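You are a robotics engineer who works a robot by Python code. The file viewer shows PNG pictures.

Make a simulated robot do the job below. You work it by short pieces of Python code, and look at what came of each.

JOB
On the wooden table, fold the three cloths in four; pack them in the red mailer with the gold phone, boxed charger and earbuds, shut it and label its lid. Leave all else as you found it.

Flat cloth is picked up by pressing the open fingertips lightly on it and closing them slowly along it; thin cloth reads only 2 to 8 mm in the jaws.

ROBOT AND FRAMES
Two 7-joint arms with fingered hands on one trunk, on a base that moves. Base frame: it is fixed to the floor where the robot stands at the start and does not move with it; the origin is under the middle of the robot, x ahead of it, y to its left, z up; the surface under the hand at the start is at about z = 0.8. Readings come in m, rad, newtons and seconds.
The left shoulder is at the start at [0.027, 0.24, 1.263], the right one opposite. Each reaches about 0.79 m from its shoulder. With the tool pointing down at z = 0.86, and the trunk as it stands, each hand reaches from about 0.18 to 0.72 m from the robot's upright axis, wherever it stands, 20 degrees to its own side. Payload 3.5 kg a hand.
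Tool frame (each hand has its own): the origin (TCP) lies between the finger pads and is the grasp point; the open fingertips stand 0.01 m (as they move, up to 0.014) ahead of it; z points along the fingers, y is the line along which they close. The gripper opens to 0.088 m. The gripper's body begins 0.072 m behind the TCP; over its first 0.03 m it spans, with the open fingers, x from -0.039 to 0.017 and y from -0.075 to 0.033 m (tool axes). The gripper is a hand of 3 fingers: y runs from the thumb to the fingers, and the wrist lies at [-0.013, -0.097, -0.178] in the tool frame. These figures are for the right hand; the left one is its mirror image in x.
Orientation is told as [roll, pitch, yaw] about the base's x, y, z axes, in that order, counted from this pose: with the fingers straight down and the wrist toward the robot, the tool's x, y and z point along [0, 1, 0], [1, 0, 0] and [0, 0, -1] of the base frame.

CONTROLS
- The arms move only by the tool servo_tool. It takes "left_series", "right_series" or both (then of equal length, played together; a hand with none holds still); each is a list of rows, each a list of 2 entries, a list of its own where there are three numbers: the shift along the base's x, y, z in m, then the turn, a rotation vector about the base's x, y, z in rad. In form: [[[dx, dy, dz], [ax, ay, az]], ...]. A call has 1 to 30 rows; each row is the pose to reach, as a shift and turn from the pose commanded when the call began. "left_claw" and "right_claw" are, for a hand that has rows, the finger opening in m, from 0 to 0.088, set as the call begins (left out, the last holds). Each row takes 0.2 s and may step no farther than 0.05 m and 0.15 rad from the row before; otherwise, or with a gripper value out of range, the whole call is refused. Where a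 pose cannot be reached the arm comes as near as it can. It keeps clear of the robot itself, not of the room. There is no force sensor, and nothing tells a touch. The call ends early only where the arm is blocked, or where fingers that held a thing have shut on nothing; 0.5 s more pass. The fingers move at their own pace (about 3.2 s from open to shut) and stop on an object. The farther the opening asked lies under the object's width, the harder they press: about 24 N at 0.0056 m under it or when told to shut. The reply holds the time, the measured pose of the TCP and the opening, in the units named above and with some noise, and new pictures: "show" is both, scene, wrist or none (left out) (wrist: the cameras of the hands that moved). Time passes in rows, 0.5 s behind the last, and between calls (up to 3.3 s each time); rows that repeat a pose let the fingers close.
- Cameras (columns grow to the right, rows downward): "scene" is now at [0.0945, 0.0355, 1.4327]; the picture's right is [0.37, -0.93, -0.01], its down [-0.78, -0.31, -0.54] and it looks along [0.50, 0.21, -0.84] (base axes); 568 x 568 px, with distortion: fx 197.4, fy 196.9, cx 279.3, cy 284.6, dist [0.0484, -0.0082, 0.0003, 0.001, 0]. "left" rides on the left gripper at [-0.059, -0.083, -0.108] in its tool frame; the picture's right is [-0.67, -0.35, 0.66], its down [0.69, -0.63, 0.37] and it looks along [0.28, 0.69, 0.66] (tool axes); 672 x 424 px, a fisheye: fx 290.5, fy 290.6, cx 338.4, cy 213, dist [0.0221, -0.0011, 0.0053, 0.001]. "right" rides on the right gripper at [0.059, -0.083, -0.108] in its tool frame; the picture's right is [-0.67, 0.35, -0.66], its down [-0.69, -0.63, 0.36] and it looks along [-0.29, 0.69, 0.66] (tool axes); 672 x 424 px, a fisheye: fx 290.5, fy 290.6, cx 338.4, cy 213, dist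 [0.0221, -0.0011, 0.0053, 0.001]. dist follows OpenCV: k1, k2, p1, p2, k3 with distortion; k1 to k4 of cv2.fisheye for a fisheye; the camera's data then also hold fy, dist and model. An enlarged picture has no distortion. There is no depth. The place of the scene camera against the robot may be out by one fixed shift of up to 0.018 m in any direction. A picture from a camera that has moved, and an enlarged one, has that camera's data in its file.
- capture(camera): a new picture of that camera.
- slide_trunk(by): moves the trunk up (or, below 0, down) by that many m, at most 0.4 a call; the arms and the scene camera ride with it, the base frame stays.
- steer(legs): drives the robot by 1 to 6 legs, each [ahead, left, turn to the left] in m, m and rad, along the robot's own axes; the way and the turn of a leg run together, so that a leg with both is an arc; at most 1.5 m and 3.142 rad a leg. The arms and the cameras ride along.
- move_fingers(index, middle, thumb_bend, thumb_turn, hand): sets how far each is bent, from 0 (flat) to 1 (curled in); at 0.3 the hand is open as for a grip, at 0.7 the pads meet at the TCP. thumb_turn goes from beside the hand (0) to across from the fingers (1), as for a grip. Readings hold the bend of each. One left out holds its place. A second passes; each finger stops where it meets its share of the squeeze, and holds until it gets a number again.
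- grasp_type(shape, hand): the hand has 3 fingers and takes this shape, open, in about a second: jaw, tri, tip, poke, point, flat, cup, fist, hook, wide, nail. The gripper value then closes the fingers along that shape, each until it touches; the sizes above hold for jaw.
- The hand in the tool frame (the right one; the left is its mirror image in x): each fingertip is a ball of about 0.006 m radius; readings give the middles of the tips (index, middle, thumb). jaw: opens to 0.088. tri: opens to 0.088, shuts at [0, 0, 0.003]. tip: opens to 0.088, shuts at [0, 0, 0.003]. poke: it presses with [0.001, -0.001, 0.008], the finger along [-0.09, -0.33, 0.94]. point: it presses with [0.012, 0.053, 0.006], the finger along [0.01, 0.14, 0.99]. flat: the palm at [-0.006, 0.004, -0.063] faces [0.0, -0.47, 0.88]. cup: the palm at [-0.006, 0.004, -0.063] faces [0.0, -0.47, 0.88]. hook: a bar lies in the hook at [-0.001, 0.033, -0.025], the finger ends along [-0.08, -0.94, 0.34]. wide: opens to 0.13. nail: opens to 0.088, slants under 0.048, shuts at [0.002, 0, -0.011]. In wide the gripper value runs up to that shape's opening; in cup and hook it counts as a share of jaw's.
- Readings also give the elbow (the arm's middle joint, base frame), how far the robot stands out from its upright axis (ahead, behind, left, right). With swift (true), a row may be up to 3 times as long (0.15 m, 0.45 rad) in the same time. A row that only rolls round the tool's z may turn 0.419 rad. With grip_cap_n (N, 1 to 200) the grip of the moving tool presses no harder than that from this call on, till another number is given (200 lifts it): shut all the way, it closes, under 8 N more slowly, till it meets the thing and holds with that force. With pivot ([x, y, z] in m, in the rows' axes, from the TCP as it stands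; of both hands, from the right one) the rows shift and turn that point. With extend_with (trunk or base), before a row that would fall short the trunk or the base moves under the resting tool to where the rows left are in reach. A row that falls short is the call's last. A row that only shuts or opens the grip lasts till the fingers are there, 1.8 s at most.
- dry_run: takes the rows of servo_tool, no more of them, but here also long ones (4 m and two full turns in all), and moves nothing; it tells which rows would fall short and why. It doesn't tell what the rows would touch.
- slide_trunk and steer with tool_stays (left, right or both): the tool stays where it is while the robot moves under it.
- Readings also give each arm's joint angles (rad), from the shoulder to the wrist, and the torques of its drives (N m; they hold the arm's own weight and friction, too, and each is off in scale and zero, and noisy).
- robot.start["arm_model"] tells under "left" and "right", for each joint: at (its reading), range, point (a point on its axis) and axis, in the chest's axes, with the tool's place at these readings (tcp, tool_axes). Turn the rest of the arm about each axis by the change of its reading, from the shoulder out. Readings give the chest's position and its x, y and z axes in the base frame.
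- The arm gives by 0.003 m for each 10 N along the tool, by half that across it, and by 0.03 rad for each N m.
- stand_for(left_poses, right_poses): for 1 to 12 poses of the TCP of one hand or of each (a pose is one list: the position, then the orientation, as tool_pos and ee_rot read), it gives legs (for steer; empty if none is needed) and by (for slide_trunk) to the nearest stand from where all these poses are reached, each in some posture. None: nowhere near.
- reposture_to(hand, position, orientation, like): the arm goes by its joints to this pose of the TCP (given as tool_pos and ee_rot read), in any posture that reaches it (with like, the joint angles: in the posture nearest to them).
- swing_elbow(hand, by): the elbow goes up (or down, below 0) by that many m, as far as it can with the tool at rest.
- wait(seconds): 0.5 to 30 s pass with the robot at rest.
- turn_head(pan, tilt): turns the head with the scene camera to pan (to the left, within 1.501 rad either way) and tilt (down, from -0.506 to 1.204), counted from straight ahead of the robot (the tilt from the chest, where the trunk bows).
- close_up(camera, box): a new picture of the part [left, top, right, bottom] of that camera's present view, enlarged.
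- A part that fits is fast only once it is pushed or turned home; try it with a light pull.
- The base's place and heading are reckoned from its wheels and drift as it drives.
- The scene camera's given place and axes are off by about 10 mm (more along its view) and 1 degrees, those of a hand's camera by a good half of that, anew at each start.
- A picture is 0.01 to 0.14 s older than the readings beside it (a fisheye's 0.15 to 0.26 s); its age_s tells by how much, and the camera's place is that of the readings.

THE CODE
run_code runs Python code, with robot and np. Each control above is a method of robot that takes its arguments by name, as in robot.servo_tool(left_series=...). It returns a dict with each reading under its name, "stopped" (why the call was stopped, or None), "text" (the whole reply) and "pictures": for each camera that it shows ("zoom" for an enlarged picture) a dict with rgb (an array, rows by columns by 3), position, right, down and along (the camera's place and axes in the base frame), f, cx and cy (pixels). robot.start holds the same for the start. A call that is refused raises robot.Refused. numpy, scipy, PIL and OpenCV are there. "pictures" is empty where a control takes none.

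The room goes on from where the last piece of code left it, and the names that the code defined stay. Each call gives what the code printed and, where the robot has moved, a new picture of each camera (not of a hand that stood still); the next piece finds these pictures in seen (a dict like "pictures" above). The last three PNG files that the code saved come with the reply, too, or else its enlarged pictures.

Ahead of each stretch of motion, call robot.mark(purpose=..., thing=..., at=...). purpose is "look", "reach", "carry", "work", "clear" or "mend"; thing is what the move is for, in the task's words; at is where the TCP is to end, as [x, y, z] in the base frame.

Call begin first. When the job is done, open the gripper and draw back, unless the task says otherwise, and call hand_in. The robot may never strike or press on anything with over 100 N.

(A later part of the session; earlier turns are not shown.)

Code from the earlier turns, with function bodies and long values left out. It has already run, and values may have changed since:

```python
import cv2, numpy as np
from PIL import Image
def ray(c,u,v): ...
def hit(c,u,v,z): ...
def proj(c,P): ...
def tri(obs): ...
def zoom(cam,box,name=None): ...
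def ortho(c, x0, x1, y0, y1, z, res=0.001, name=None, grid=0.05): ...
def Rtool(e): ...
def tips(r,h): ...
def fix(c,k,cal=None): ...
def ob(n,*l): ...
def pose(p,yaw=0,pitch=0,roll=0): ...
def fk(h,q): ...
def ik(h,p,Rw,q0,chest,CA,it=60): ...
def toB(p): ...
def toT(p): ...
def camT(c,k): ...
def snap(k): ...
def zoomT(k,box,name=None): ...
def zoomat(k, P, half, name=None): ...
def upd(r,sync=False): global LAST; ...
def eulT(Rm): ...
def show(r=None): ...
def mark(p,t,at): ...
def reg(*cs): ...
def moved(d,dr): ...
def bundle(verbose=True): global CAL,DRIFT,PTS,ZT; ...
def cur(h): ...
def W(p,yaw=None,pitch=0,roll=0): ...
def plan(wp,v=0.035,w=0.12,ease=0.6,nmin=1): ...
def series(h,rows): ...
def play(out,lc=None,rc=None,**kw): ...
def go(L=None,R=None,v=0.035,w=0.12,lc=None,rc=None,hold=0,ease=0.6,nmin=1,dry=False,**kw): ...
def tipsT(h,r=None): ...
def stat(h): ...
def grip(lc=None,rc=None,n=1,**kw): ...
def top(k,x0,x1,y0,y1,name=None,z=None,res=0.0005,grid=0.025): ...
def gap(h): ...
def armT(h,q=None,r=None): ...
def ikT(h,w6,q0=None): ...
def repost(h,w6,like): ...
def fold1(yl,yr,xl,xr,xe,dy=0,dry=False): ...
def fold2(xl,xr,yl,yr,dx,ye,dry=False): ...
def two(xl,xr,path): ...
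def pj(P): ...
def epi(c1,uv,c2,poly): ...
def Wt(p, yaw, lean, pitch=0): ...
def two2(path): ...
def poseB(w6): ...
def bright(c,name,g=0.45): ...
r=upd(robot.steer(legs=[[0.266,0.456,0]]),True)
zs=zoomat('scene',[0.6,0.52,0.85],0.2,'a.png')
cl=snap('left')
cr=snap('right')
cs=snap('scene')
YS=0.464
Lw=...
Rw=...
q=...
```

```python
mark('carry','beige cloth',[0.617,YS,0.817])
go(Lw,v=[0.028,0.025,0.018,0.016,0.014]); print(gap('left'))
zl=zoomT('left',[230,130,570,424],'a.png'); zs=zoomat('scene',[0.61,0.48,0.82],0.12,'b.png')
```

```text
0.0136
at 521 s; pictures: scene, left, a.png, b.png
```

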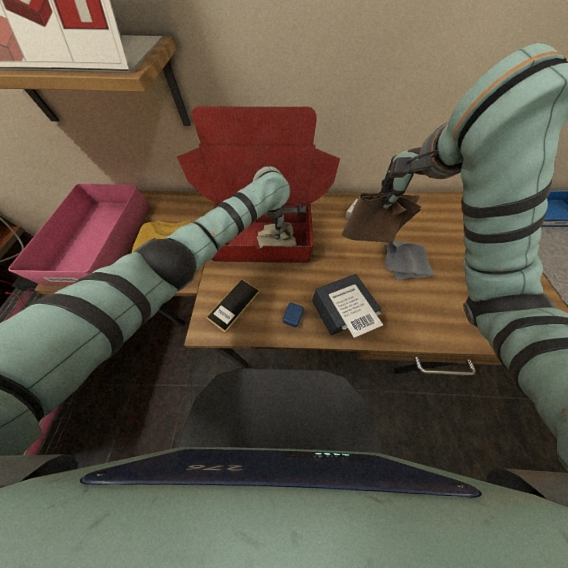

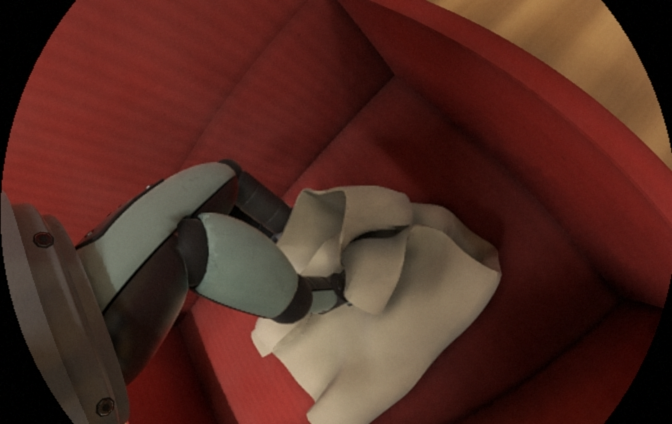

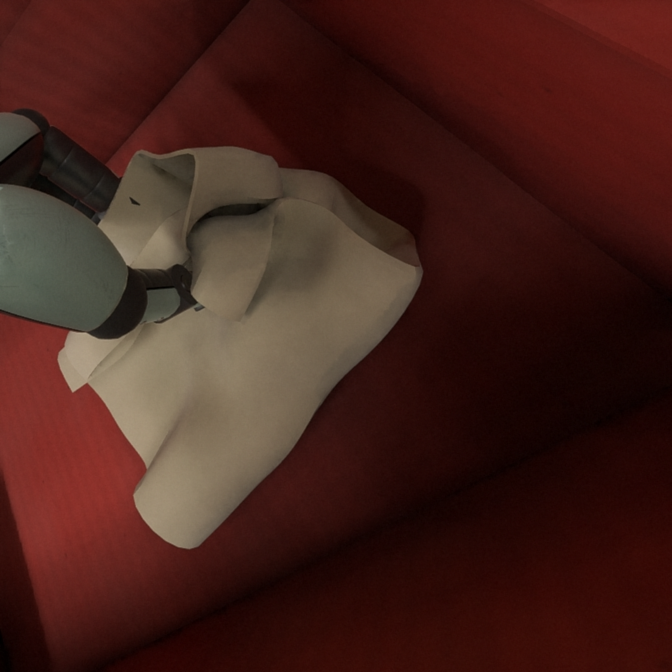

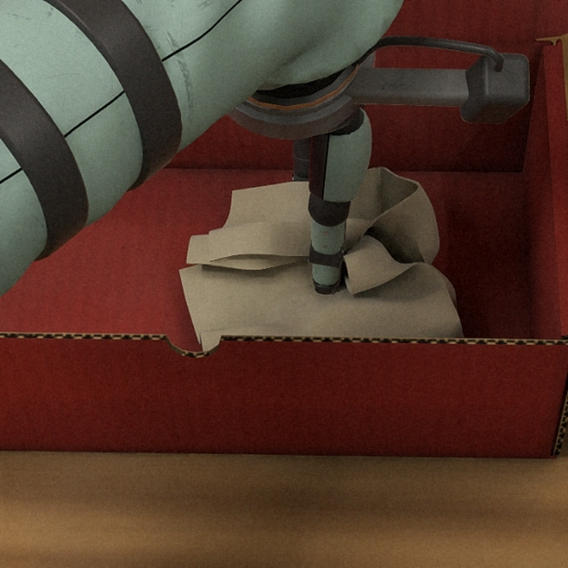

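```python
go([W([0.601,YS,0.8165],0,pitch=0.22)],v=0.008)
mark('clear','beige cloth',[0.61,YS,0.88])
go([W([0.612,YS,0.818],0,pitch=0.1)],v=0.003,lc=0.036,hold=1)
go([W([0.622,YS,0.845],0,pitch=0.0),W([0.612,YS,0.885],0,pitch=-0.08)],v=0.014,hold=1)
zl=zoomT('left',[280,150,560,424],'a.png'); zs=zoomat('scene',[0.61,0.48,0.82],0.11,'b.png')
```

```text
at 527 s; pictures: scene, left, a.png, b.png
```

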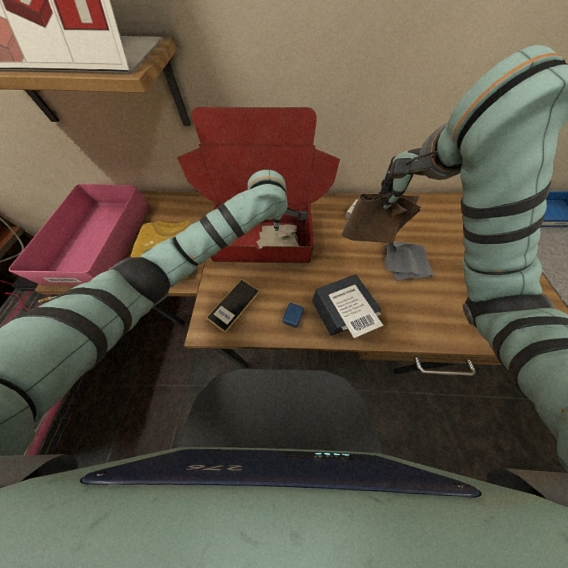

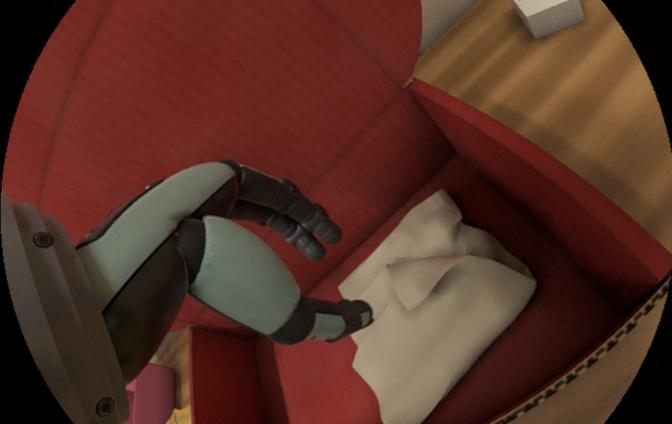

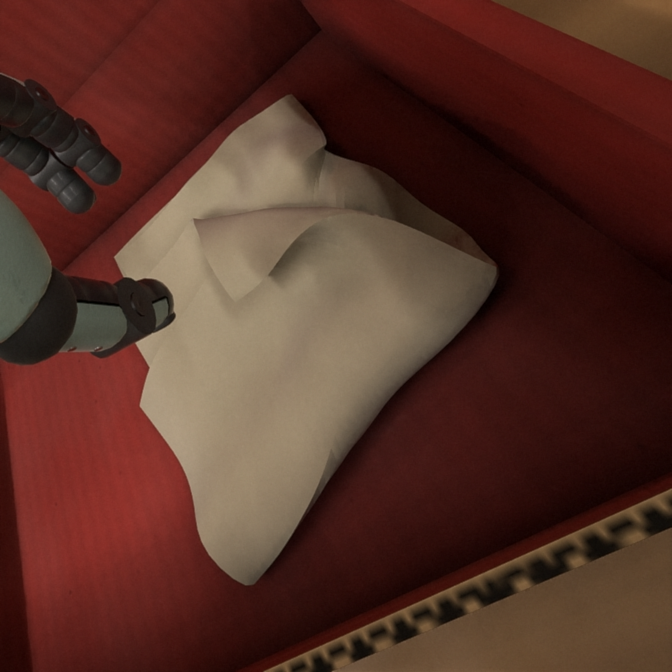

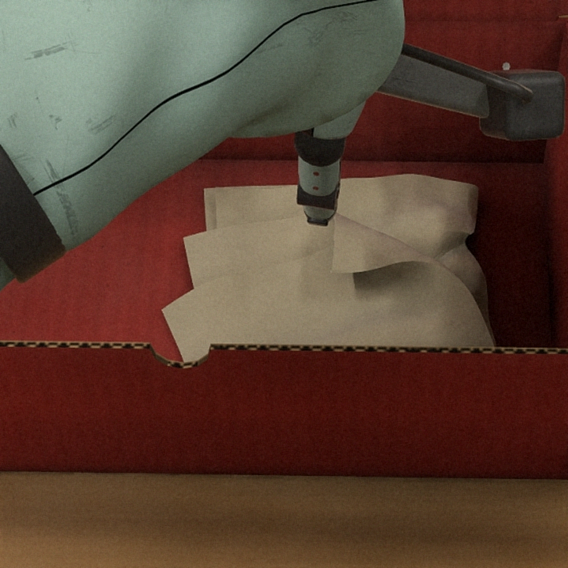

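```python
top('left',0.52,0.70,0.37,0.57,'a.png',z=0.808,res=0.0003,grid=0.02)
top('scene',0.52,0.70,0.37,0.57,'b.png',z=0.808,res=0.0003,grid=0.02)
print('dog tip',tri([(zl,236,300),(zs,334,270)]),'\ndog far',tri([(zl,193,220),(zs,333,213)]),'\nupper corner',tri([(zl,140,405),(zs,162,311)]),'\nlow corner',tri([(zl,115,258),(zs,205,188)]),'\nlow right',tri([(zl,290,95),(zs,477,185)]))
```

```text
dog tip (array([0.5987, 0.4625, 0.8332]), [5.66811396737622e-05, 5.668113967368119e-05]) 
dog far (array([0.6413, 0.4646, 0.8235]), [0.0014433755739028582, 0.0014433755739027875]) 
upper corner (array([0.6019, 0.5367, 0.8041]), [0.00034780230115620666, 0.0003478023011562379]) 
low corner (array([0.6709, 0.522 , 0.8057]), [0.0002455299005350362, 0.0002455299005351757]) 
low right (array([0.6682, 0.4006, 0.8113]), [0.00031073610668907293, 0.0003107361066890421])
at 527 s; pictures: a.png, b.png
```

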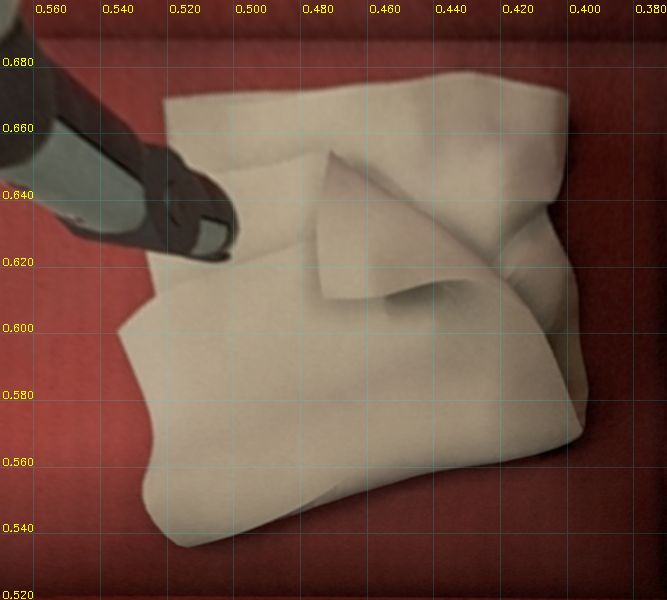

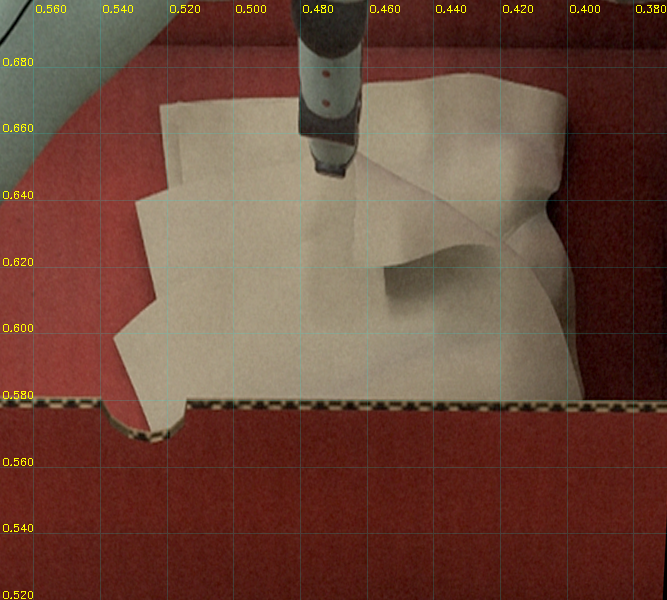

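```python
BOX=dict(x0=0.518,x1=0.689,y0=0.362,y1=0.669,zt=0.884)
def handpts(h,w6,op=0.0):
    o=op/2; P=[]
    for x in (-0.016,0.012):
        P+=[[x,0.012+o,0.003],[x,0.024+o*0.85,-0.018],[x-0.006,0.036+o*0.6,-0.04],[x*1.3,0.035+o*0.2,-0.068]]
    for x in (-0.008,0.008):
        P+=[[x,-0.013-o,0.003],[x,-0.026-o*0.8,-0.02],[x*1.8,-0.046-o*0.3,-0.048]]
    for z_ in (-0.072,-0.102):
        P+=[[x,y,z_] for x in (-0.03,0.017) for y in (-0.068,0.03)]+[[-0.039,-0.03,z_],[-0.01,-0.075,z_]]
    c=np.array([-0.013,-0.07,-0.128]); a=np.array([0,0.88,-0.48]); 
    P+=[c+0.045*(np.cos(t)*a+np.sin(t)*np.array([1,0,0])) for t in np.arange(8)*np.pi/4]
    P+=[np.array([0.059,-0.083,-0.108])+[-0.004,-0.008,-0.008]*np.array([-1,1,1])+0.015*np.array([i,j,k]) for i in (-1,1) for j in (-1,1) for k in (-1,1)]
    P=np.array(P,float)
    if h=='left': P[:,0]*=-1
    return np.array(w6[:3])+P@Rtool(np.array(w6[3:])).T
def boxdist(P,lo,hi): return np.linalg.norm(np.maximum(np.maximum(np.array(lo)-P,P-np.array(hi)),0),axis=1)
def clr(h,w6,op=0.0):
    b=BOX; P=handpts(h,w6,op); o={}
    o['front']=boxdist(P,[b['x0']-0.0,b['y0'],0.8],[b['x0']+0.004,b['y1'],b['zt']]).min()
    low=P[P[:,2]<b['zt']]
    if len(low) and w6[0]>b['x0'] and low[:,0].min()<b['x0']: o['front']=-(b['zt']-low[low[:,0]<b['x0']][:,2].min())
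    o['back']=(b['x1']-0.003-P[:,0]).min()
    o['right']=boxdist(P,[b['x0'],b['y0']-0.05,0.8],[b['x1'],b['y0']+0.012,b['zt']]).min()
    o['left']=boxdist(P,[b['x0'],b['y1']-0.012,0.8],[b['x1'],b['y1']+0.05,b['zt']]).min()
    return {k:round(float(v),3) for k,v in o.items()}
Lw=[W([0.593,0.478,0.86],-0.55,pitch=0.05),W([0.585,0.478,0.823],-0.6,pitch=0.05),W([0.612,0.458,0.823],-0.6,pitch=0.0),W([0.636,0.441,0.828],-0.6,pitch=-0.1),W([0.657,0.425,0.823],-0.6,pitch=-0.18)]
for w_ in Lw: print(clr('left',w_))
t=go(Lw,v=0.012,dry=True)
```

```text
{'front': 0.037, 'back': 0.047, 'right': 0.08, 'left': 0.13}
{'front': 0.014, 'back': 0.055, 'right': 0.07, 'left': 0.106}
{'front': 0.027, 'back': 0.032, 'right': 0.052, 'left': 0.119}
{'front': 0.034, 'back': 0.011, 'right': 0.041, 'left': 0.126}
{'front': 0.02, 'back': -0.007, 'right': 0.028, 'left': 0.133}
18 rows: every row is in reach
left fingertips at the last pose, as now bent (base frame): [[0.708, 0.156, 0.824], [0.715, 0.169, 0.824], [0.668, 0.184, 0.815]]
at 527 s; pictures: scene
```

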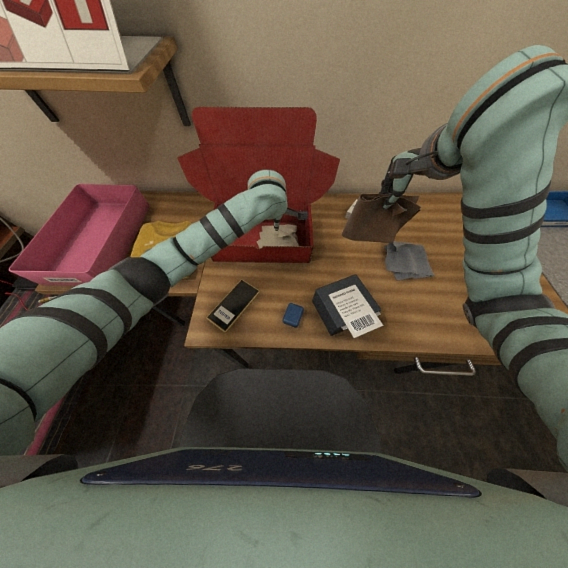

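```python
Lw=[W([0.602,0.488,0.865],-0.8,pitch=-0.15),W([0.598,0.487,0.8225],-1.0,pitch=-0.25),W([0.615,0.458,0.8235],-1.0,pitch=-0.27),W([0.634,0.436,0.83],-0.9,pitch=-0.27),W([0.652,0.418,0.824],-0.8,pitch=-0.27)]
c=[clr('left',w_) for w_ in Lw]; print(*c,sep='\n')
t=go(Lw,v=0.012,dry=True)
if 'every row' in t and min(min(x.values()) for x in c)>0.0:
    mark('mend','beige cloth',[0.652,0.418,0.824])
    go(Lw,v=[0.015,0.012,0.011,0.011,0.011],lc=0.0)
    go([W([0.64,0.43,0.855],-0.7,pitch=-0.2),W([0.605,0.5,0.87],-0.2,pitch=0.1)],v=0.02)
    top('left',0.52,0.70,0.37,0.57,'a.png',z=0.808,res=0.0003,grid=0.02)
    top('scene',0.52,0.70,0.37,0.57,'b.png',z=0.808,res=0.0003,grid=0.02)
```

```text
{'front': 0.039, 'back': 0.048, 'right': 0.091, 'left': 0.096}
{'front': 0.016, 'back': 0.056, 'right': 0.089, 'left': 0.048}
{'front': 0.016, 'back': 0.04, 'right': 0.061, 'left': 0.073}
{'front': 0.015, 'back': 0.02, 'right': 0.039, 'left': 0.1}
{'front': 0.011, 'back': 0.001, 'right': 0.022, 'left': 0.121}
21 rows: every row is in reach
left fingertips at the last pose, as now bent (base frame): [[0.7, 0.146, 0.827], [0.709, 0.156, 0.827], [0.667, 0.18, 0.814]]
at 533 s; pictures: scene, left, a.png, b.png
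```

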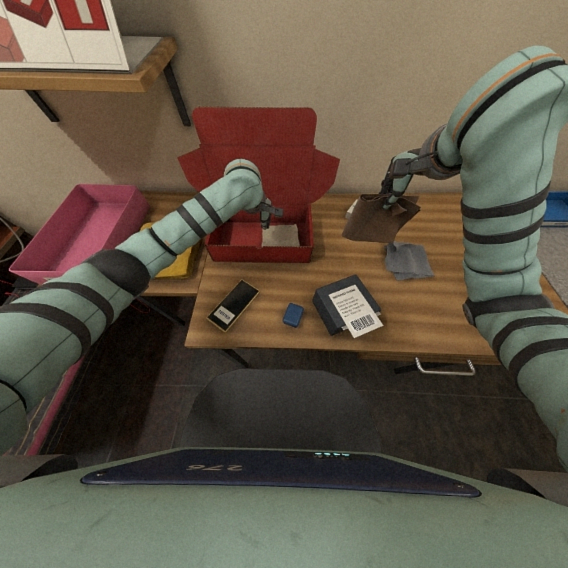

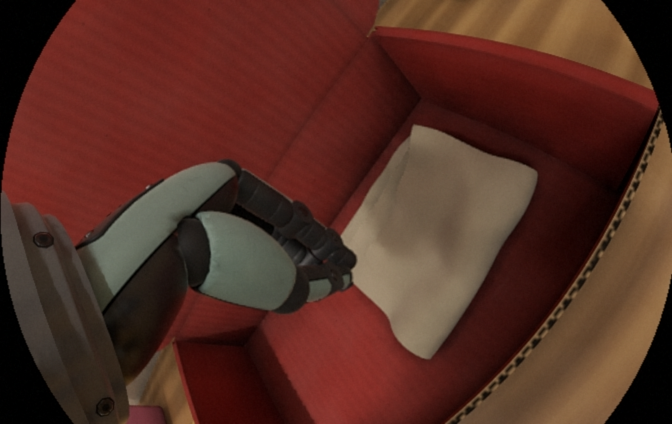

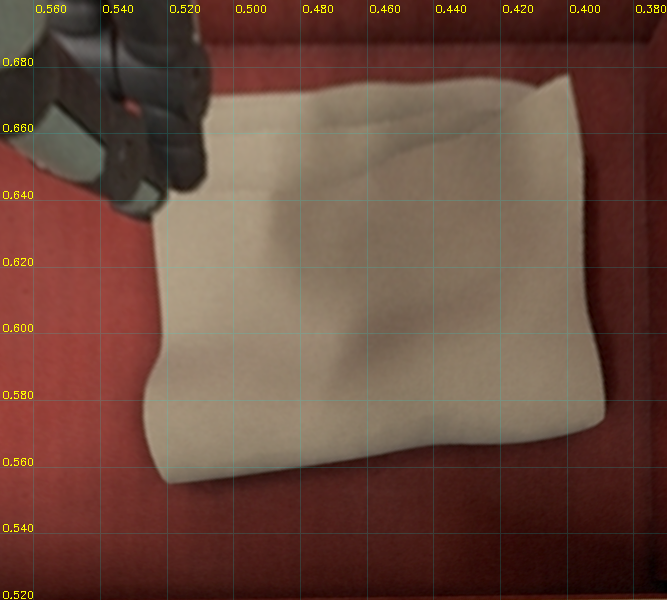

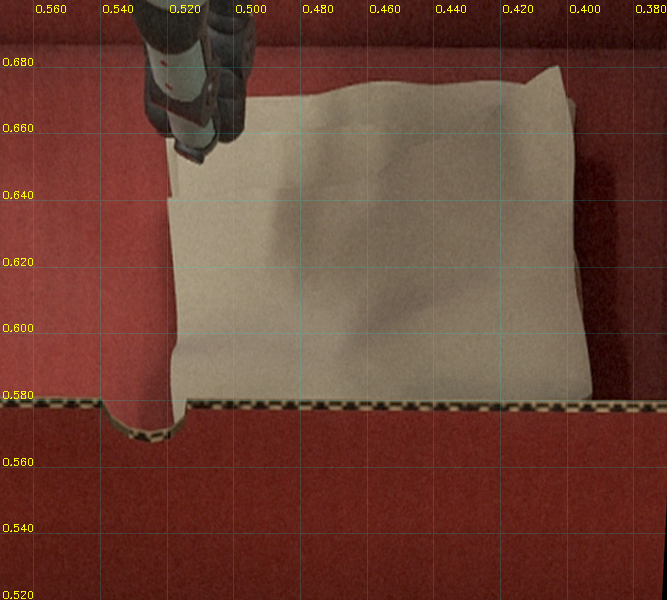

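```python
YB=0.458
Lw=[W([0.59,0.54,0.94],-0.15,pitch=0.05),W([0.52,0.64,0.98],-0.1),W([0.47,0.68,0.98],0)]
Rw=[W([0.51,0.25,1.04],0,pitch=0.02),W([0.54,0.36,1.04],0,pitch=0.08),W([0.558,YB-0.01,1.015],0,pitch=0.15)]
R2=[W([0.565,YB,0.95],0,pitch=0.22),W([0.568,YB,0.915],0,pitch=0.25),W([0.593,YB,0.898],0,pitch=0.25),W([0.618,YB,0.871],0,pitch=0.18),W([0.633,YB,0.845],0,pitch=0.1),W([0.64,YB,0.828],0,pitch=0.03)]
c=[clr('right',w_) for w_ in R2]; print(*c,sep='\n')
t=go(Lw+[Lw[-1]]*6,Rw+R2,v=0.025,dry=True)
if 'every row' in t and min(min(x.values()) for x in c)>0.0:
    mark('carry','brown cloth',[0.64,YB,0.828])
    go(Lw,Rw,v=0.028,ease=0.4)
    go(None,R2,v=[0.022,0.016,0.015,0.015,0.014,0.012],ease=0.4); print(gap('right')); show()
    zr=zoomT('right',[100,130,480,424],'a.png'); zs=zoomat('scene',[0.61,0.46,0.82],0.11,'b.png')
```

```text
{'front': 0.072, 'back': 0.069, 'right': 0.091, 'left': 0.197}
{'front': 0.045, 'back': 0.064, 'right': 0.072, 'left': 0.189}
{'front': 0.059, 'back': 0.039, 'right': 0.068, 'left': 0.178}
{'front': 0.073, 'back': 0.02, 'right': 0.065, 'left': 0.157}
{'front': 0.059, 'back': 0.011, 'right': 0.057, 'left': 0.139}
{'front': 0.049, 'back': 0.009, 'right': 0.048, 'left': 0.13}
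24 rows: every row is in reach
left fingertips at the last pose, as now bent (base frame): [[0.483, 0.403, 0.975], [0.48, 0.418, 0.976], [0.475, 0.409, 0.977]]
right fingertips at the last pose, as now bent (base frame): [[0.671, 0.211, 0.825], [0.674, 0.194, 0.823], [0.659, 0.203, 0.825]]
0.0132
t 540.6 stopped None chest [0.0201 0.4525 1.1724]
left T [0.4714 0.6824 0.9796] cmd [0.47 0.68 0.98] eul [ 0.    -0.002  0.   ] w 0.0 elbow [0.228 0.922 1.058] 
   q [0.696, 1.038, -0.429, 2.271, 1.433, -1.986, 1.639] tau [8.77, 6.47, 4.31, 1.05, -0.22, -0.04, -0.11]
right T [0.6407 0.4604 0.8296] cmd [0.64  0.458 0.828] eul [-0.002  0.033  0.   ] w 0.0 elbow [0.34  0.25  1.036] 
   q [1.176, 0.145, -0.876, 0.92, 0.794, -1.372, 1.337] tau [9.57, 1.38, 2.97, 1.83, -0.21, 0.15, -0.13]
at 541 s; pictures: scene, right, left, a.png, b.png
```

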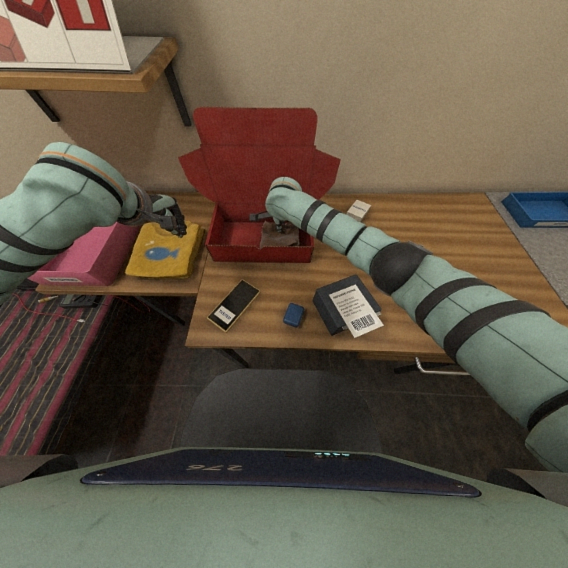

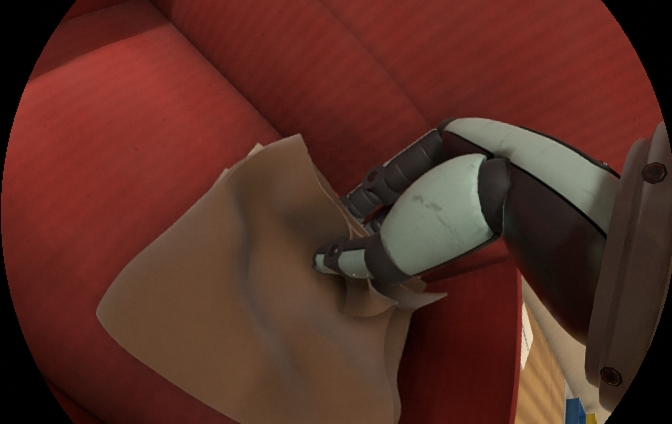

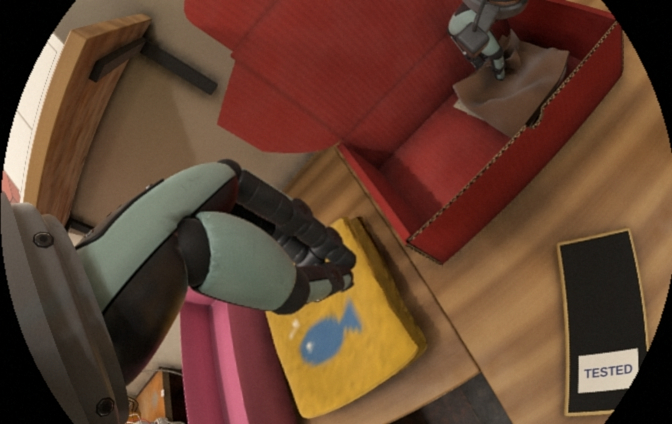

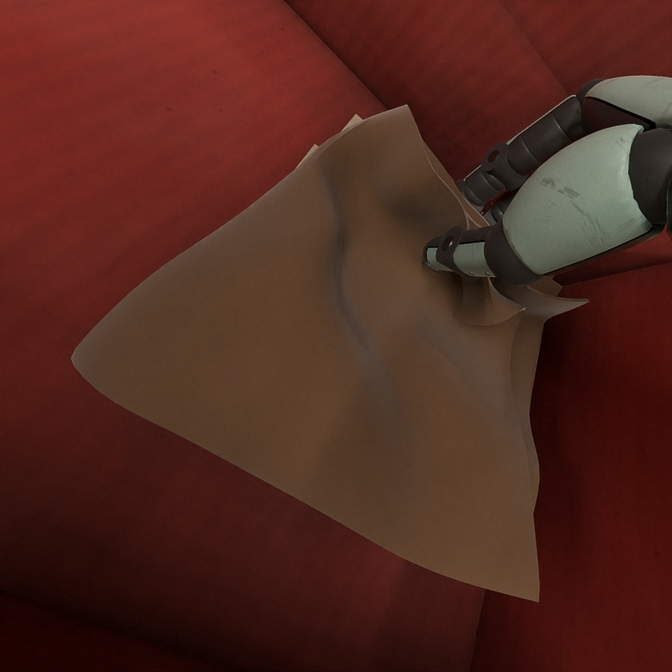

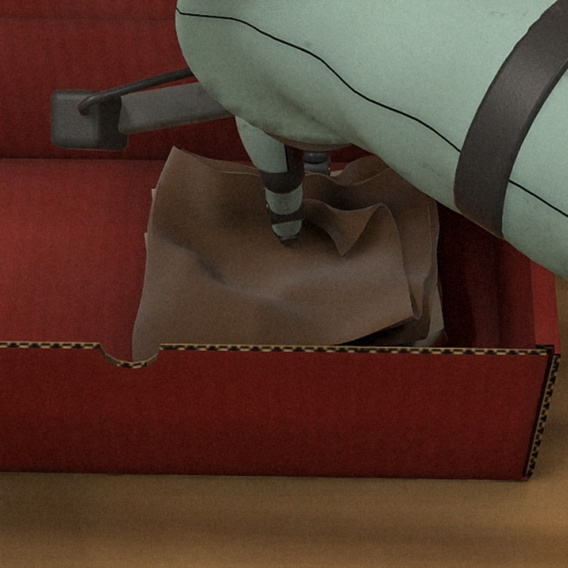

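```python
mark('clear','brown cloth',[0.625,YB,0.885])
go(None,[W([0.639,YB,0.83],0,pitch=-0.06)],v=0.003,w=0.03,rc=0.022,hold=1)
go(None,[W([0.644,YB,0.855],0,pitch=-0.12),W([0.627,YB+0.005,0.888],0,pitch=-0.1)],v=0.014,hold=1)
top('right',0.52,0.70,0.36,0.56,'a.png',z=0.82,res=0.0003,grid=0.02)
zr=zoomT('right',[150,150,420,420],'b.png'); zl=zoomat('left',[0.62,0.45,0.82],0.07,'c.png')
```

```text
at 543 s; pictures: scene, right, a.png, b.png, c.png
```

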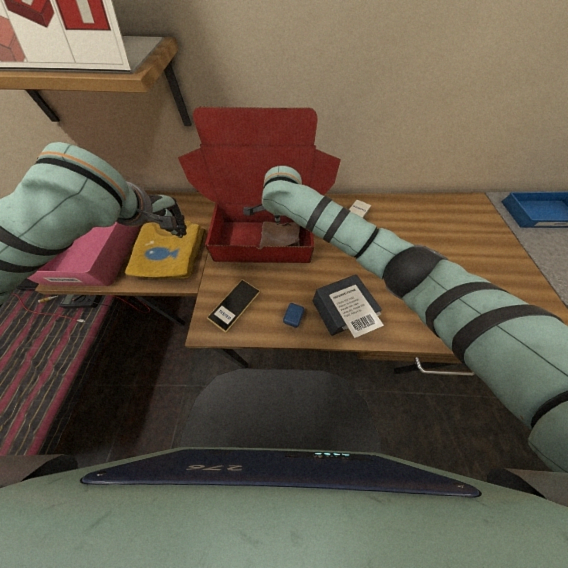

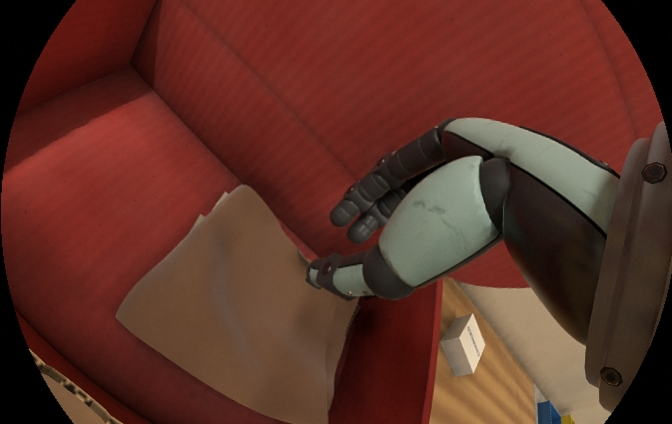

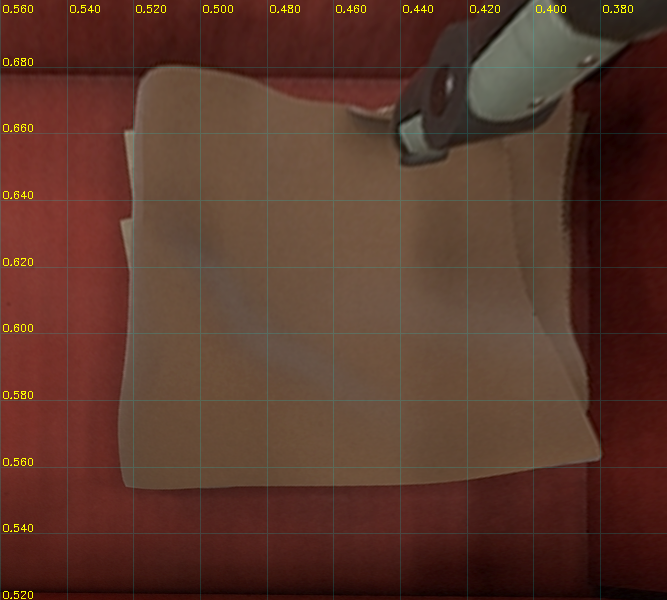

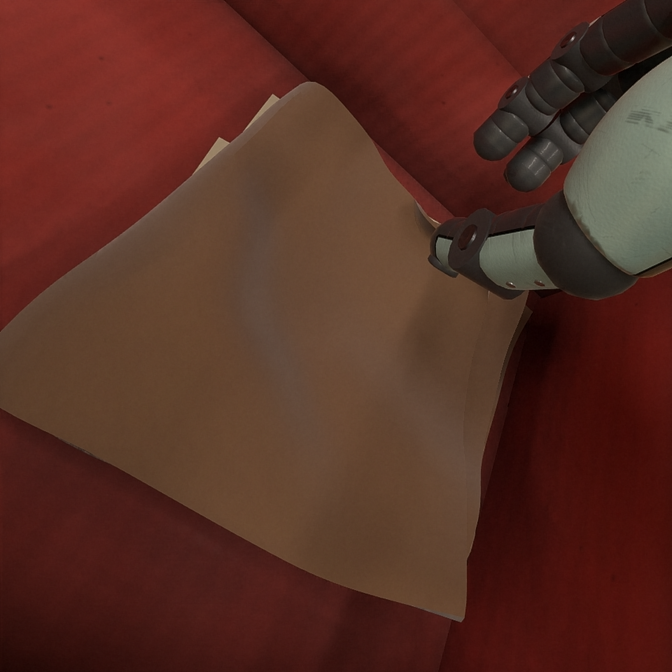

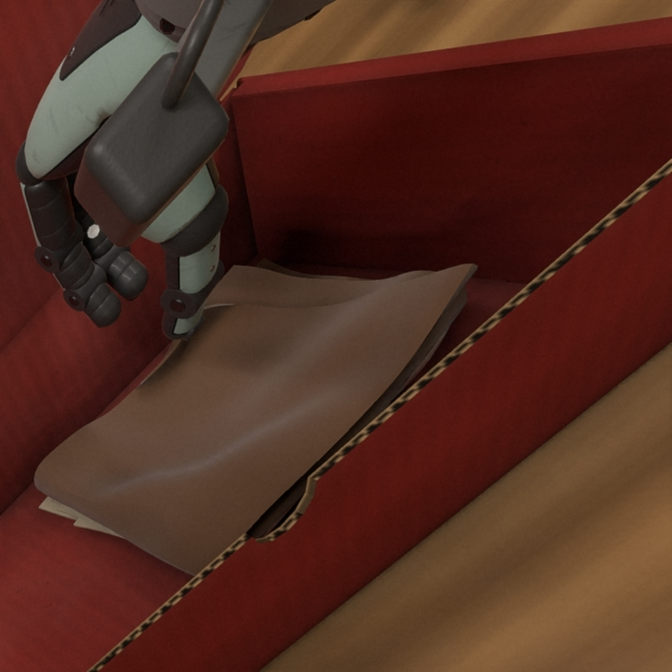

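```python
zs=zoomat('scene',[0.35,0.41,0.81],0.05,'a.png'); 
zl=zoomT('left',[540,215,660,424],'b.png')
top('scene',0.25,0.5,0.33,0.7,'c.png',z=0.81,res=0.0004)
```

```text
at 543 s; pictures: a.png, b.png, c.png
```

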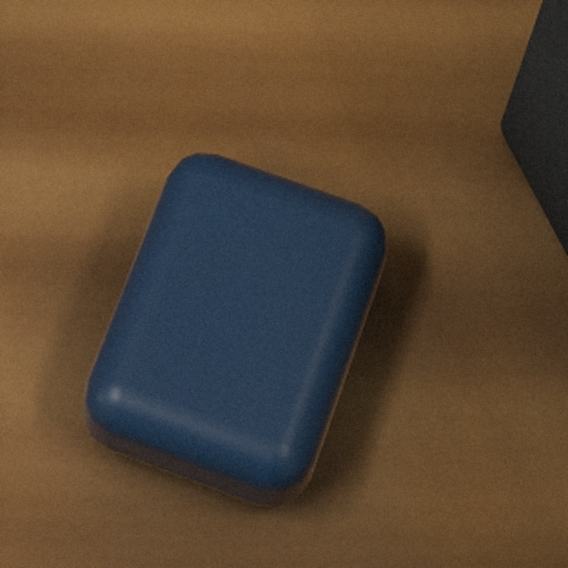

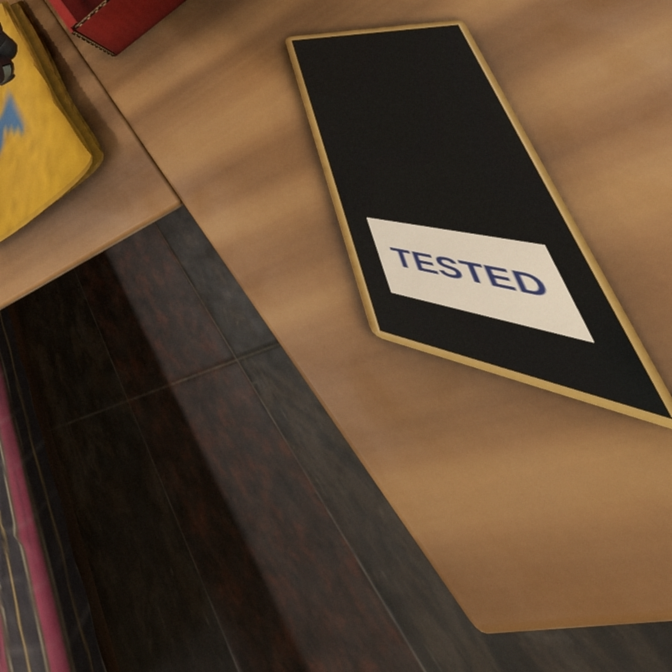

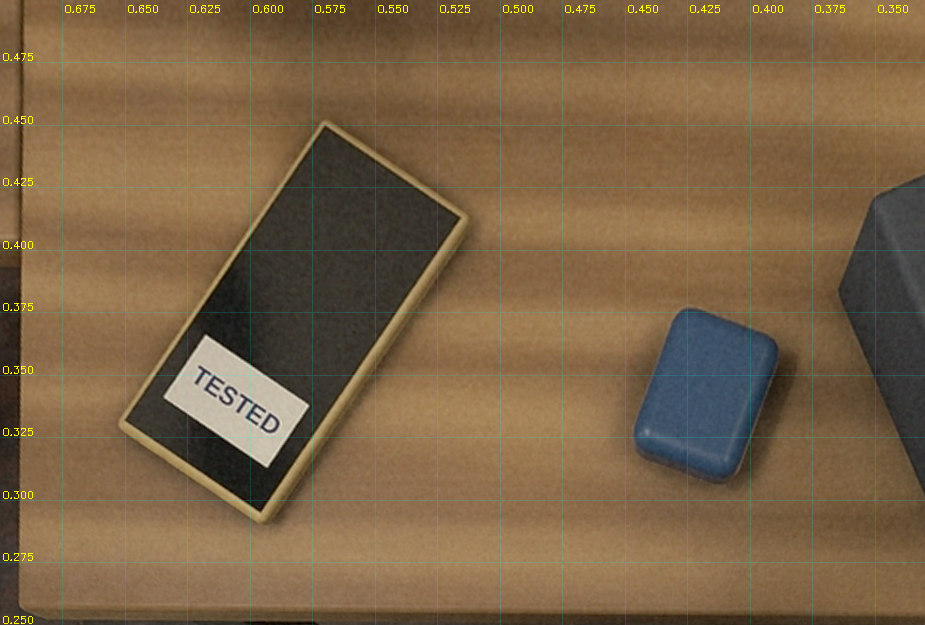

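```python
mark('reach','earbuds',[0.342,0.418,0.812])
Rw=[W([0.61,0.44,0.95],0,pitch=-0.05),W([0.57,0.27,0.96],0.05),W([0.555,0.1,0.9],0.03,pitch=0.014),W([0.553,0.072,0.86],0,pitch=0.014)]
Lw=[W([0.45,0.66,0.98],-0.03),W([0.39,0.56,0.96],-0.2),W([0.346,0.435,0.9],-0.34),W([0.342,0.419,0.865],-0.35)]
t=go(Lw,Rw,v=0.035,dry=True)
if 'every row' in t:
    go(Lw,Rw,v=[0.03,0.04,0.04,0.025],lc=0.082,rc=0.03,hold=1); show()
    top('left',0.29,0.40,0.36,0.47,'a.png',z=0.815,res=0.0002,grid=0.01)
    top('right',0.44,0.64,-0.02,0.18,'b.png',z=0.81,res=0.0004,grid=0.02)
```

```text
16 rows: every row is in reach
left fingertips at the last pose, as now bent (base frame): [[0.38, 0.129, 0.861], [0.381, 0.144, 0.861], [0.373, 0.136, 0.862]]
right fingertips at the last pose, as now bent (base frame): [[0.636, -0.183, 0.857], [0.638, -0.197, 0.857], [0.602, -0.191, 0.857]]
t 547.9 stopped None chest [0.02   0.4498 1.1724]
left T [0.3429 0.4211 0.8651] cmd [0.342 0.419 0.865] eul [-0.004 -0.003 -0.346] w 0.0802 elbow [0.291 0.743 0.971] 
   q [0.878, 0.391, -1.22, 2.22, 0.998, -2.175, 2.039] tau [8.41, 0.83, 3.59, 3.26, -0.23, -0.2, -0.07]
right T [0.5546 0.0739 0.8605] cmd [0.553 0.072 0.86 ] eul [-0.002  0.017 -0.   ] w 0.0288 elbow [ 0.184 -0.013  1.005] 
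   q [0.469, 0.92, -0.241, 1.658, 1.147, -1.381, 0.771] tau [6.85, 8.45, 5.19, 1.98, -0.08, 0.23, -0.09]
at 548 s; pictures: scene, right, left, a.png, b.png
```

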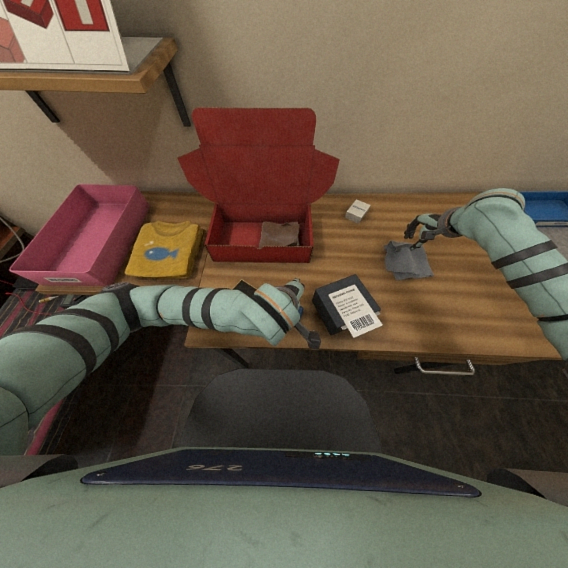

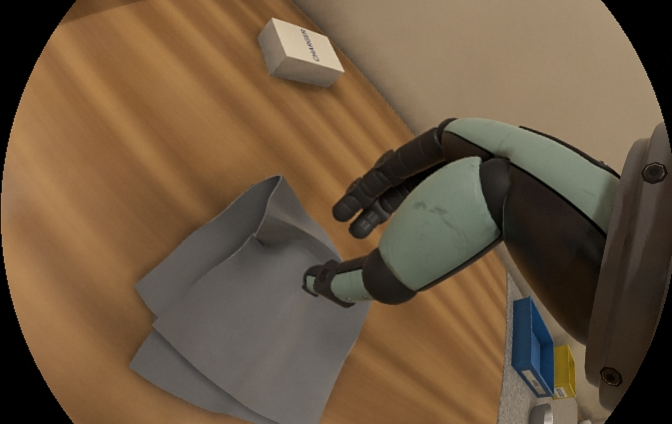

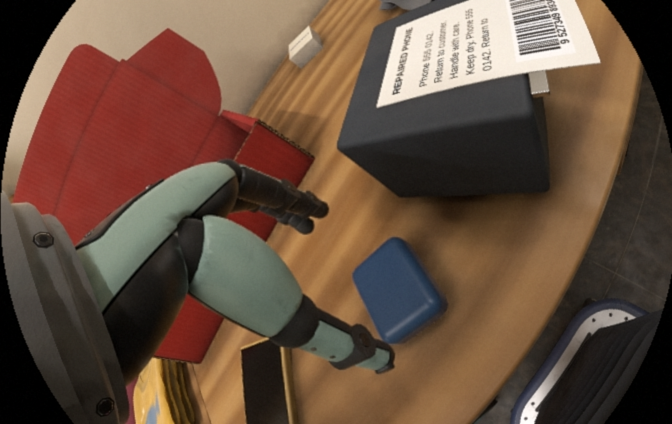

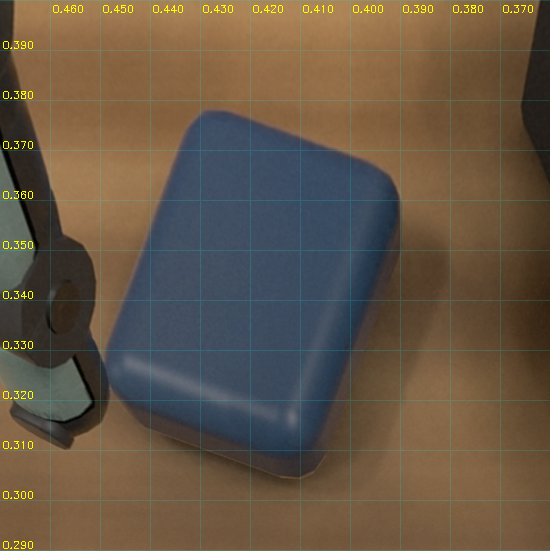

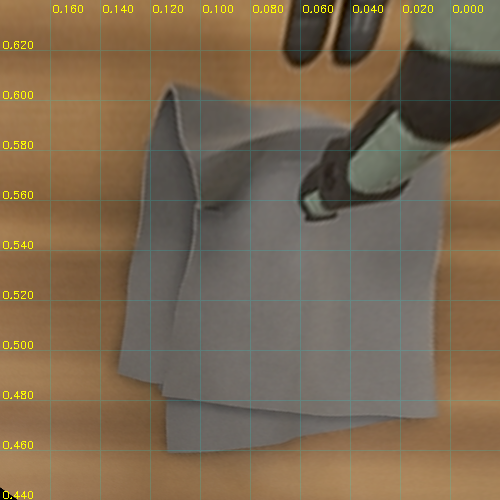

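```python
import inspect
print(BOX)
print(cur('left'),cur('right'))
```

```text
{'x0': 0.518, 'x1': 0.689, 'y0': 0.362, 'y1': 0.669, 'zt': 0.884}
[ 0.342  0.419  0.865  0.     0.    -0.35 ] [0.553 0.072 0.86  0.    0.014 0.   ]
at 548 s; pictures: none, as the robot has not moved
```

```python
c=snap('scene'); Image.fromarray(cv2.resize(c['rgb'],None,fx=1.8,fy=1.8,interpolation=cv2.INTER_CUBIC)).save('a.png')
top('left',0.27,0.43,0.33,0.51,'b.png',z=0.82,res=0.00025)
top('right',0.44,0.64,-0.04,0.17,'c.png',z=0.81,res=0.0003)
print(tipsT('left'),tipsT('right'))
```

```text
[[0.3856 0.4006 0.8629]
 [0.3907 0.4137 0.8628]
 [0.2977 0.4377 0.8625]] [[0.5751 0.0789 0.8574]
 [0.5756 0.0651 0.8566]
 [0.5332 0.074  0.8578]]
at 548 s; pictures: a.png, b.png, c.png
```

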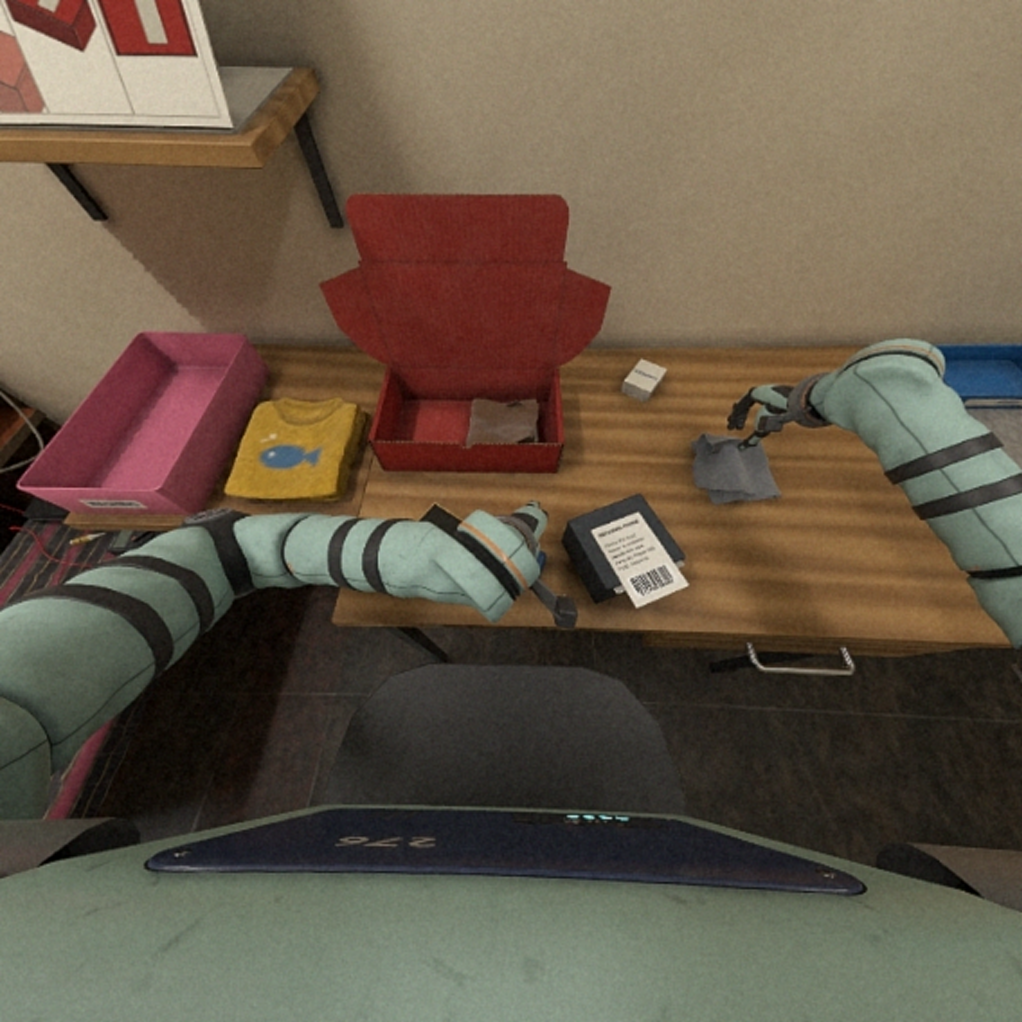

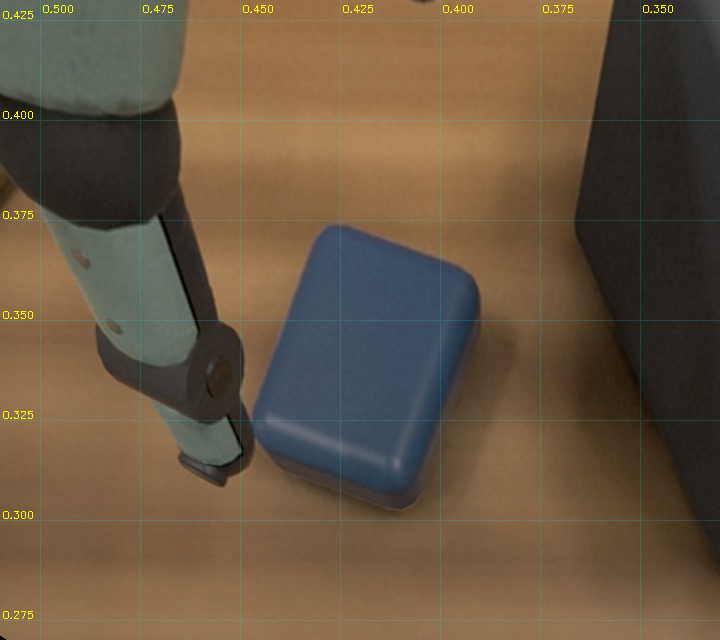

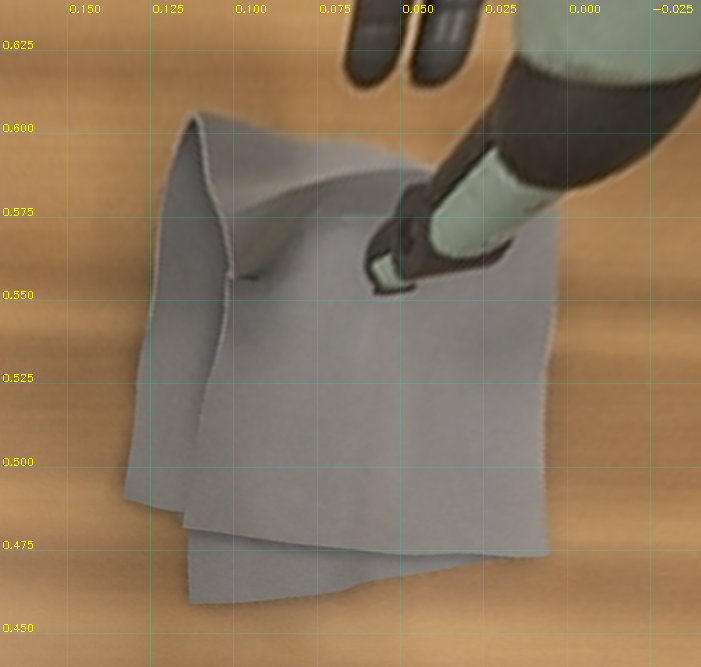

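```python
for lean in (0,0.1,0.15,-0.1):
    w=Wt((0.603,0.622,0.817),0,lean); print(lean,clr('left',w,0.075), np.round(w,3))
t=go(L=[W((0.342,0.419,0.813),-0.35),W((0.36,0.44,0.88),-0.33),W((0.5,0.56,0.94),-0.1),Wt((0.6,0.62,0.925),0,0.1),Wt((0.603,0.622,0.817),0,0.1)],dry=True)
mark('reach','earbuds',(0.342,0.419,0.8135))
go(L=[W((0.342,0.419,0.8135),-0.35)],v=0.025)
r=grip(lc=0.0,n=1,grip_cap_n=10); stat('left'); print(gap('left'))
```

```text
0 {'front': 0.008, 'back': 0.024, 'right': 0.173, 'left': 0.005} [0.603 0.622 0.817 0.    0.    0.   ]
0.1 {'front': 0.008, 'back': 0.024, 'right': 0.162, 'left': 0.009} [0.603 0.622 0.817 0.1   0.    0.   ]
0.15 {'front': 0.008, 'back': 0.024, 'right': 0.157, 'left': 0.012} [0.603 0.622 0.817 0.15  0.    0.   ]
-0.1 {'front': 0.007, 'back': 0.024, 'right': 0.185, 'left': 0.001} [ 0.603  0.622  0.817 -0.1    0.     0.   ]
18 rows: every row is in reach
left fingertips at the last pose, as now bent (base frame): [[0.663, 0.363, 0.813], [0.662, 0.377, 0.814], [0.568, 0.359, 0.814]]
z cmd 0.8135 meas 0.8134 w 0.0604 tips [[-0.0049, 0.0367, 0.0046], [0.0101, 0.0351, 0.0032], [-0.0012, -0.0325, 0.0034]] tau [8.18, 0.19, 3.49, 3.78, -0.34, -0.16, -0.07] eul [-0.004 -0.002 -0.346]
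0.0684
at 551 s; pictures: scene, left
```

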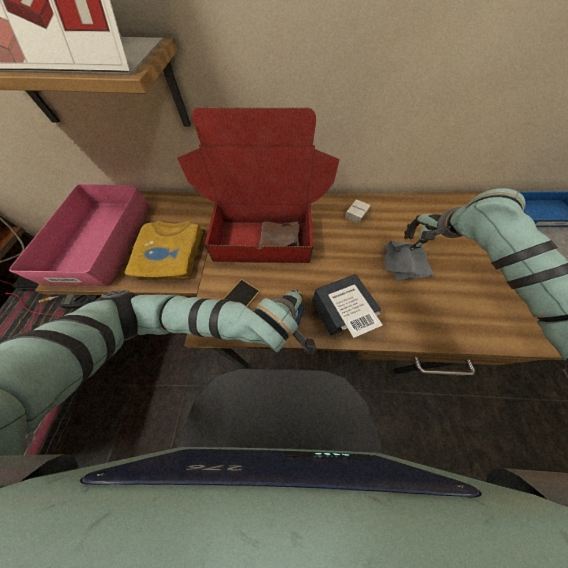

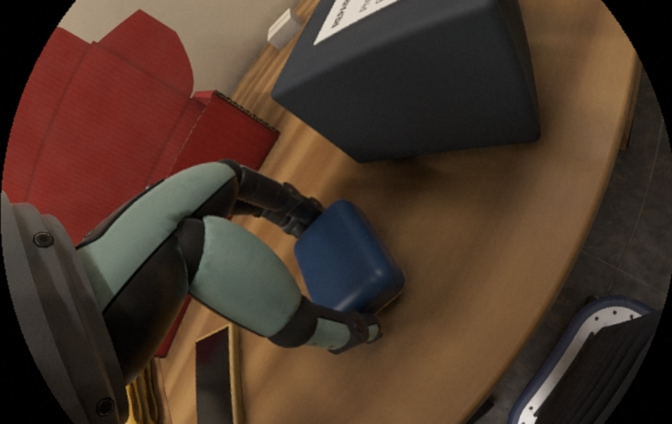

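```python
mark('carry','earbuds',(0.611,0.62,0.8185))
go(L=[W((0.346,0.425,0.865),-0.35),W((0.42,0.50,0.925),-0.22),Wt((0.55,0.595,0.94),-0.03,0.06),Wt((0.609,0.62,0.905),0,0.08)],v=0.04)
stat('left')
top('left',0.49,0.72,0.46,0.70,'a.png',z=0.803,res=0.0003)
top('scene',0.49,0.72,0.33,0.70,'b.png',z=0.883,res=0.0005)
print(clr('left',Wt((0.611,0.62,0.8185),0,0.08),0.074))
```

```text
z cmd 0.9050 meas 0.9047 w 0.0596 tips [[-0.0049, 0.0367, 0.0046], [0.0086, 0.0351, 0.0025], [0.0005, -0.0327, 0.003]] tau [12.38, 5.6, 4.86, 2.62, -0.32, 0.04, -0.06] eul [ 0.075  0.003 -0.004]
{'front': 0.016, 'back': 0.017, 'right': 0.163, 'left': 0.01}
at 554 s; pictures: scene, left, a.png, b.png
```

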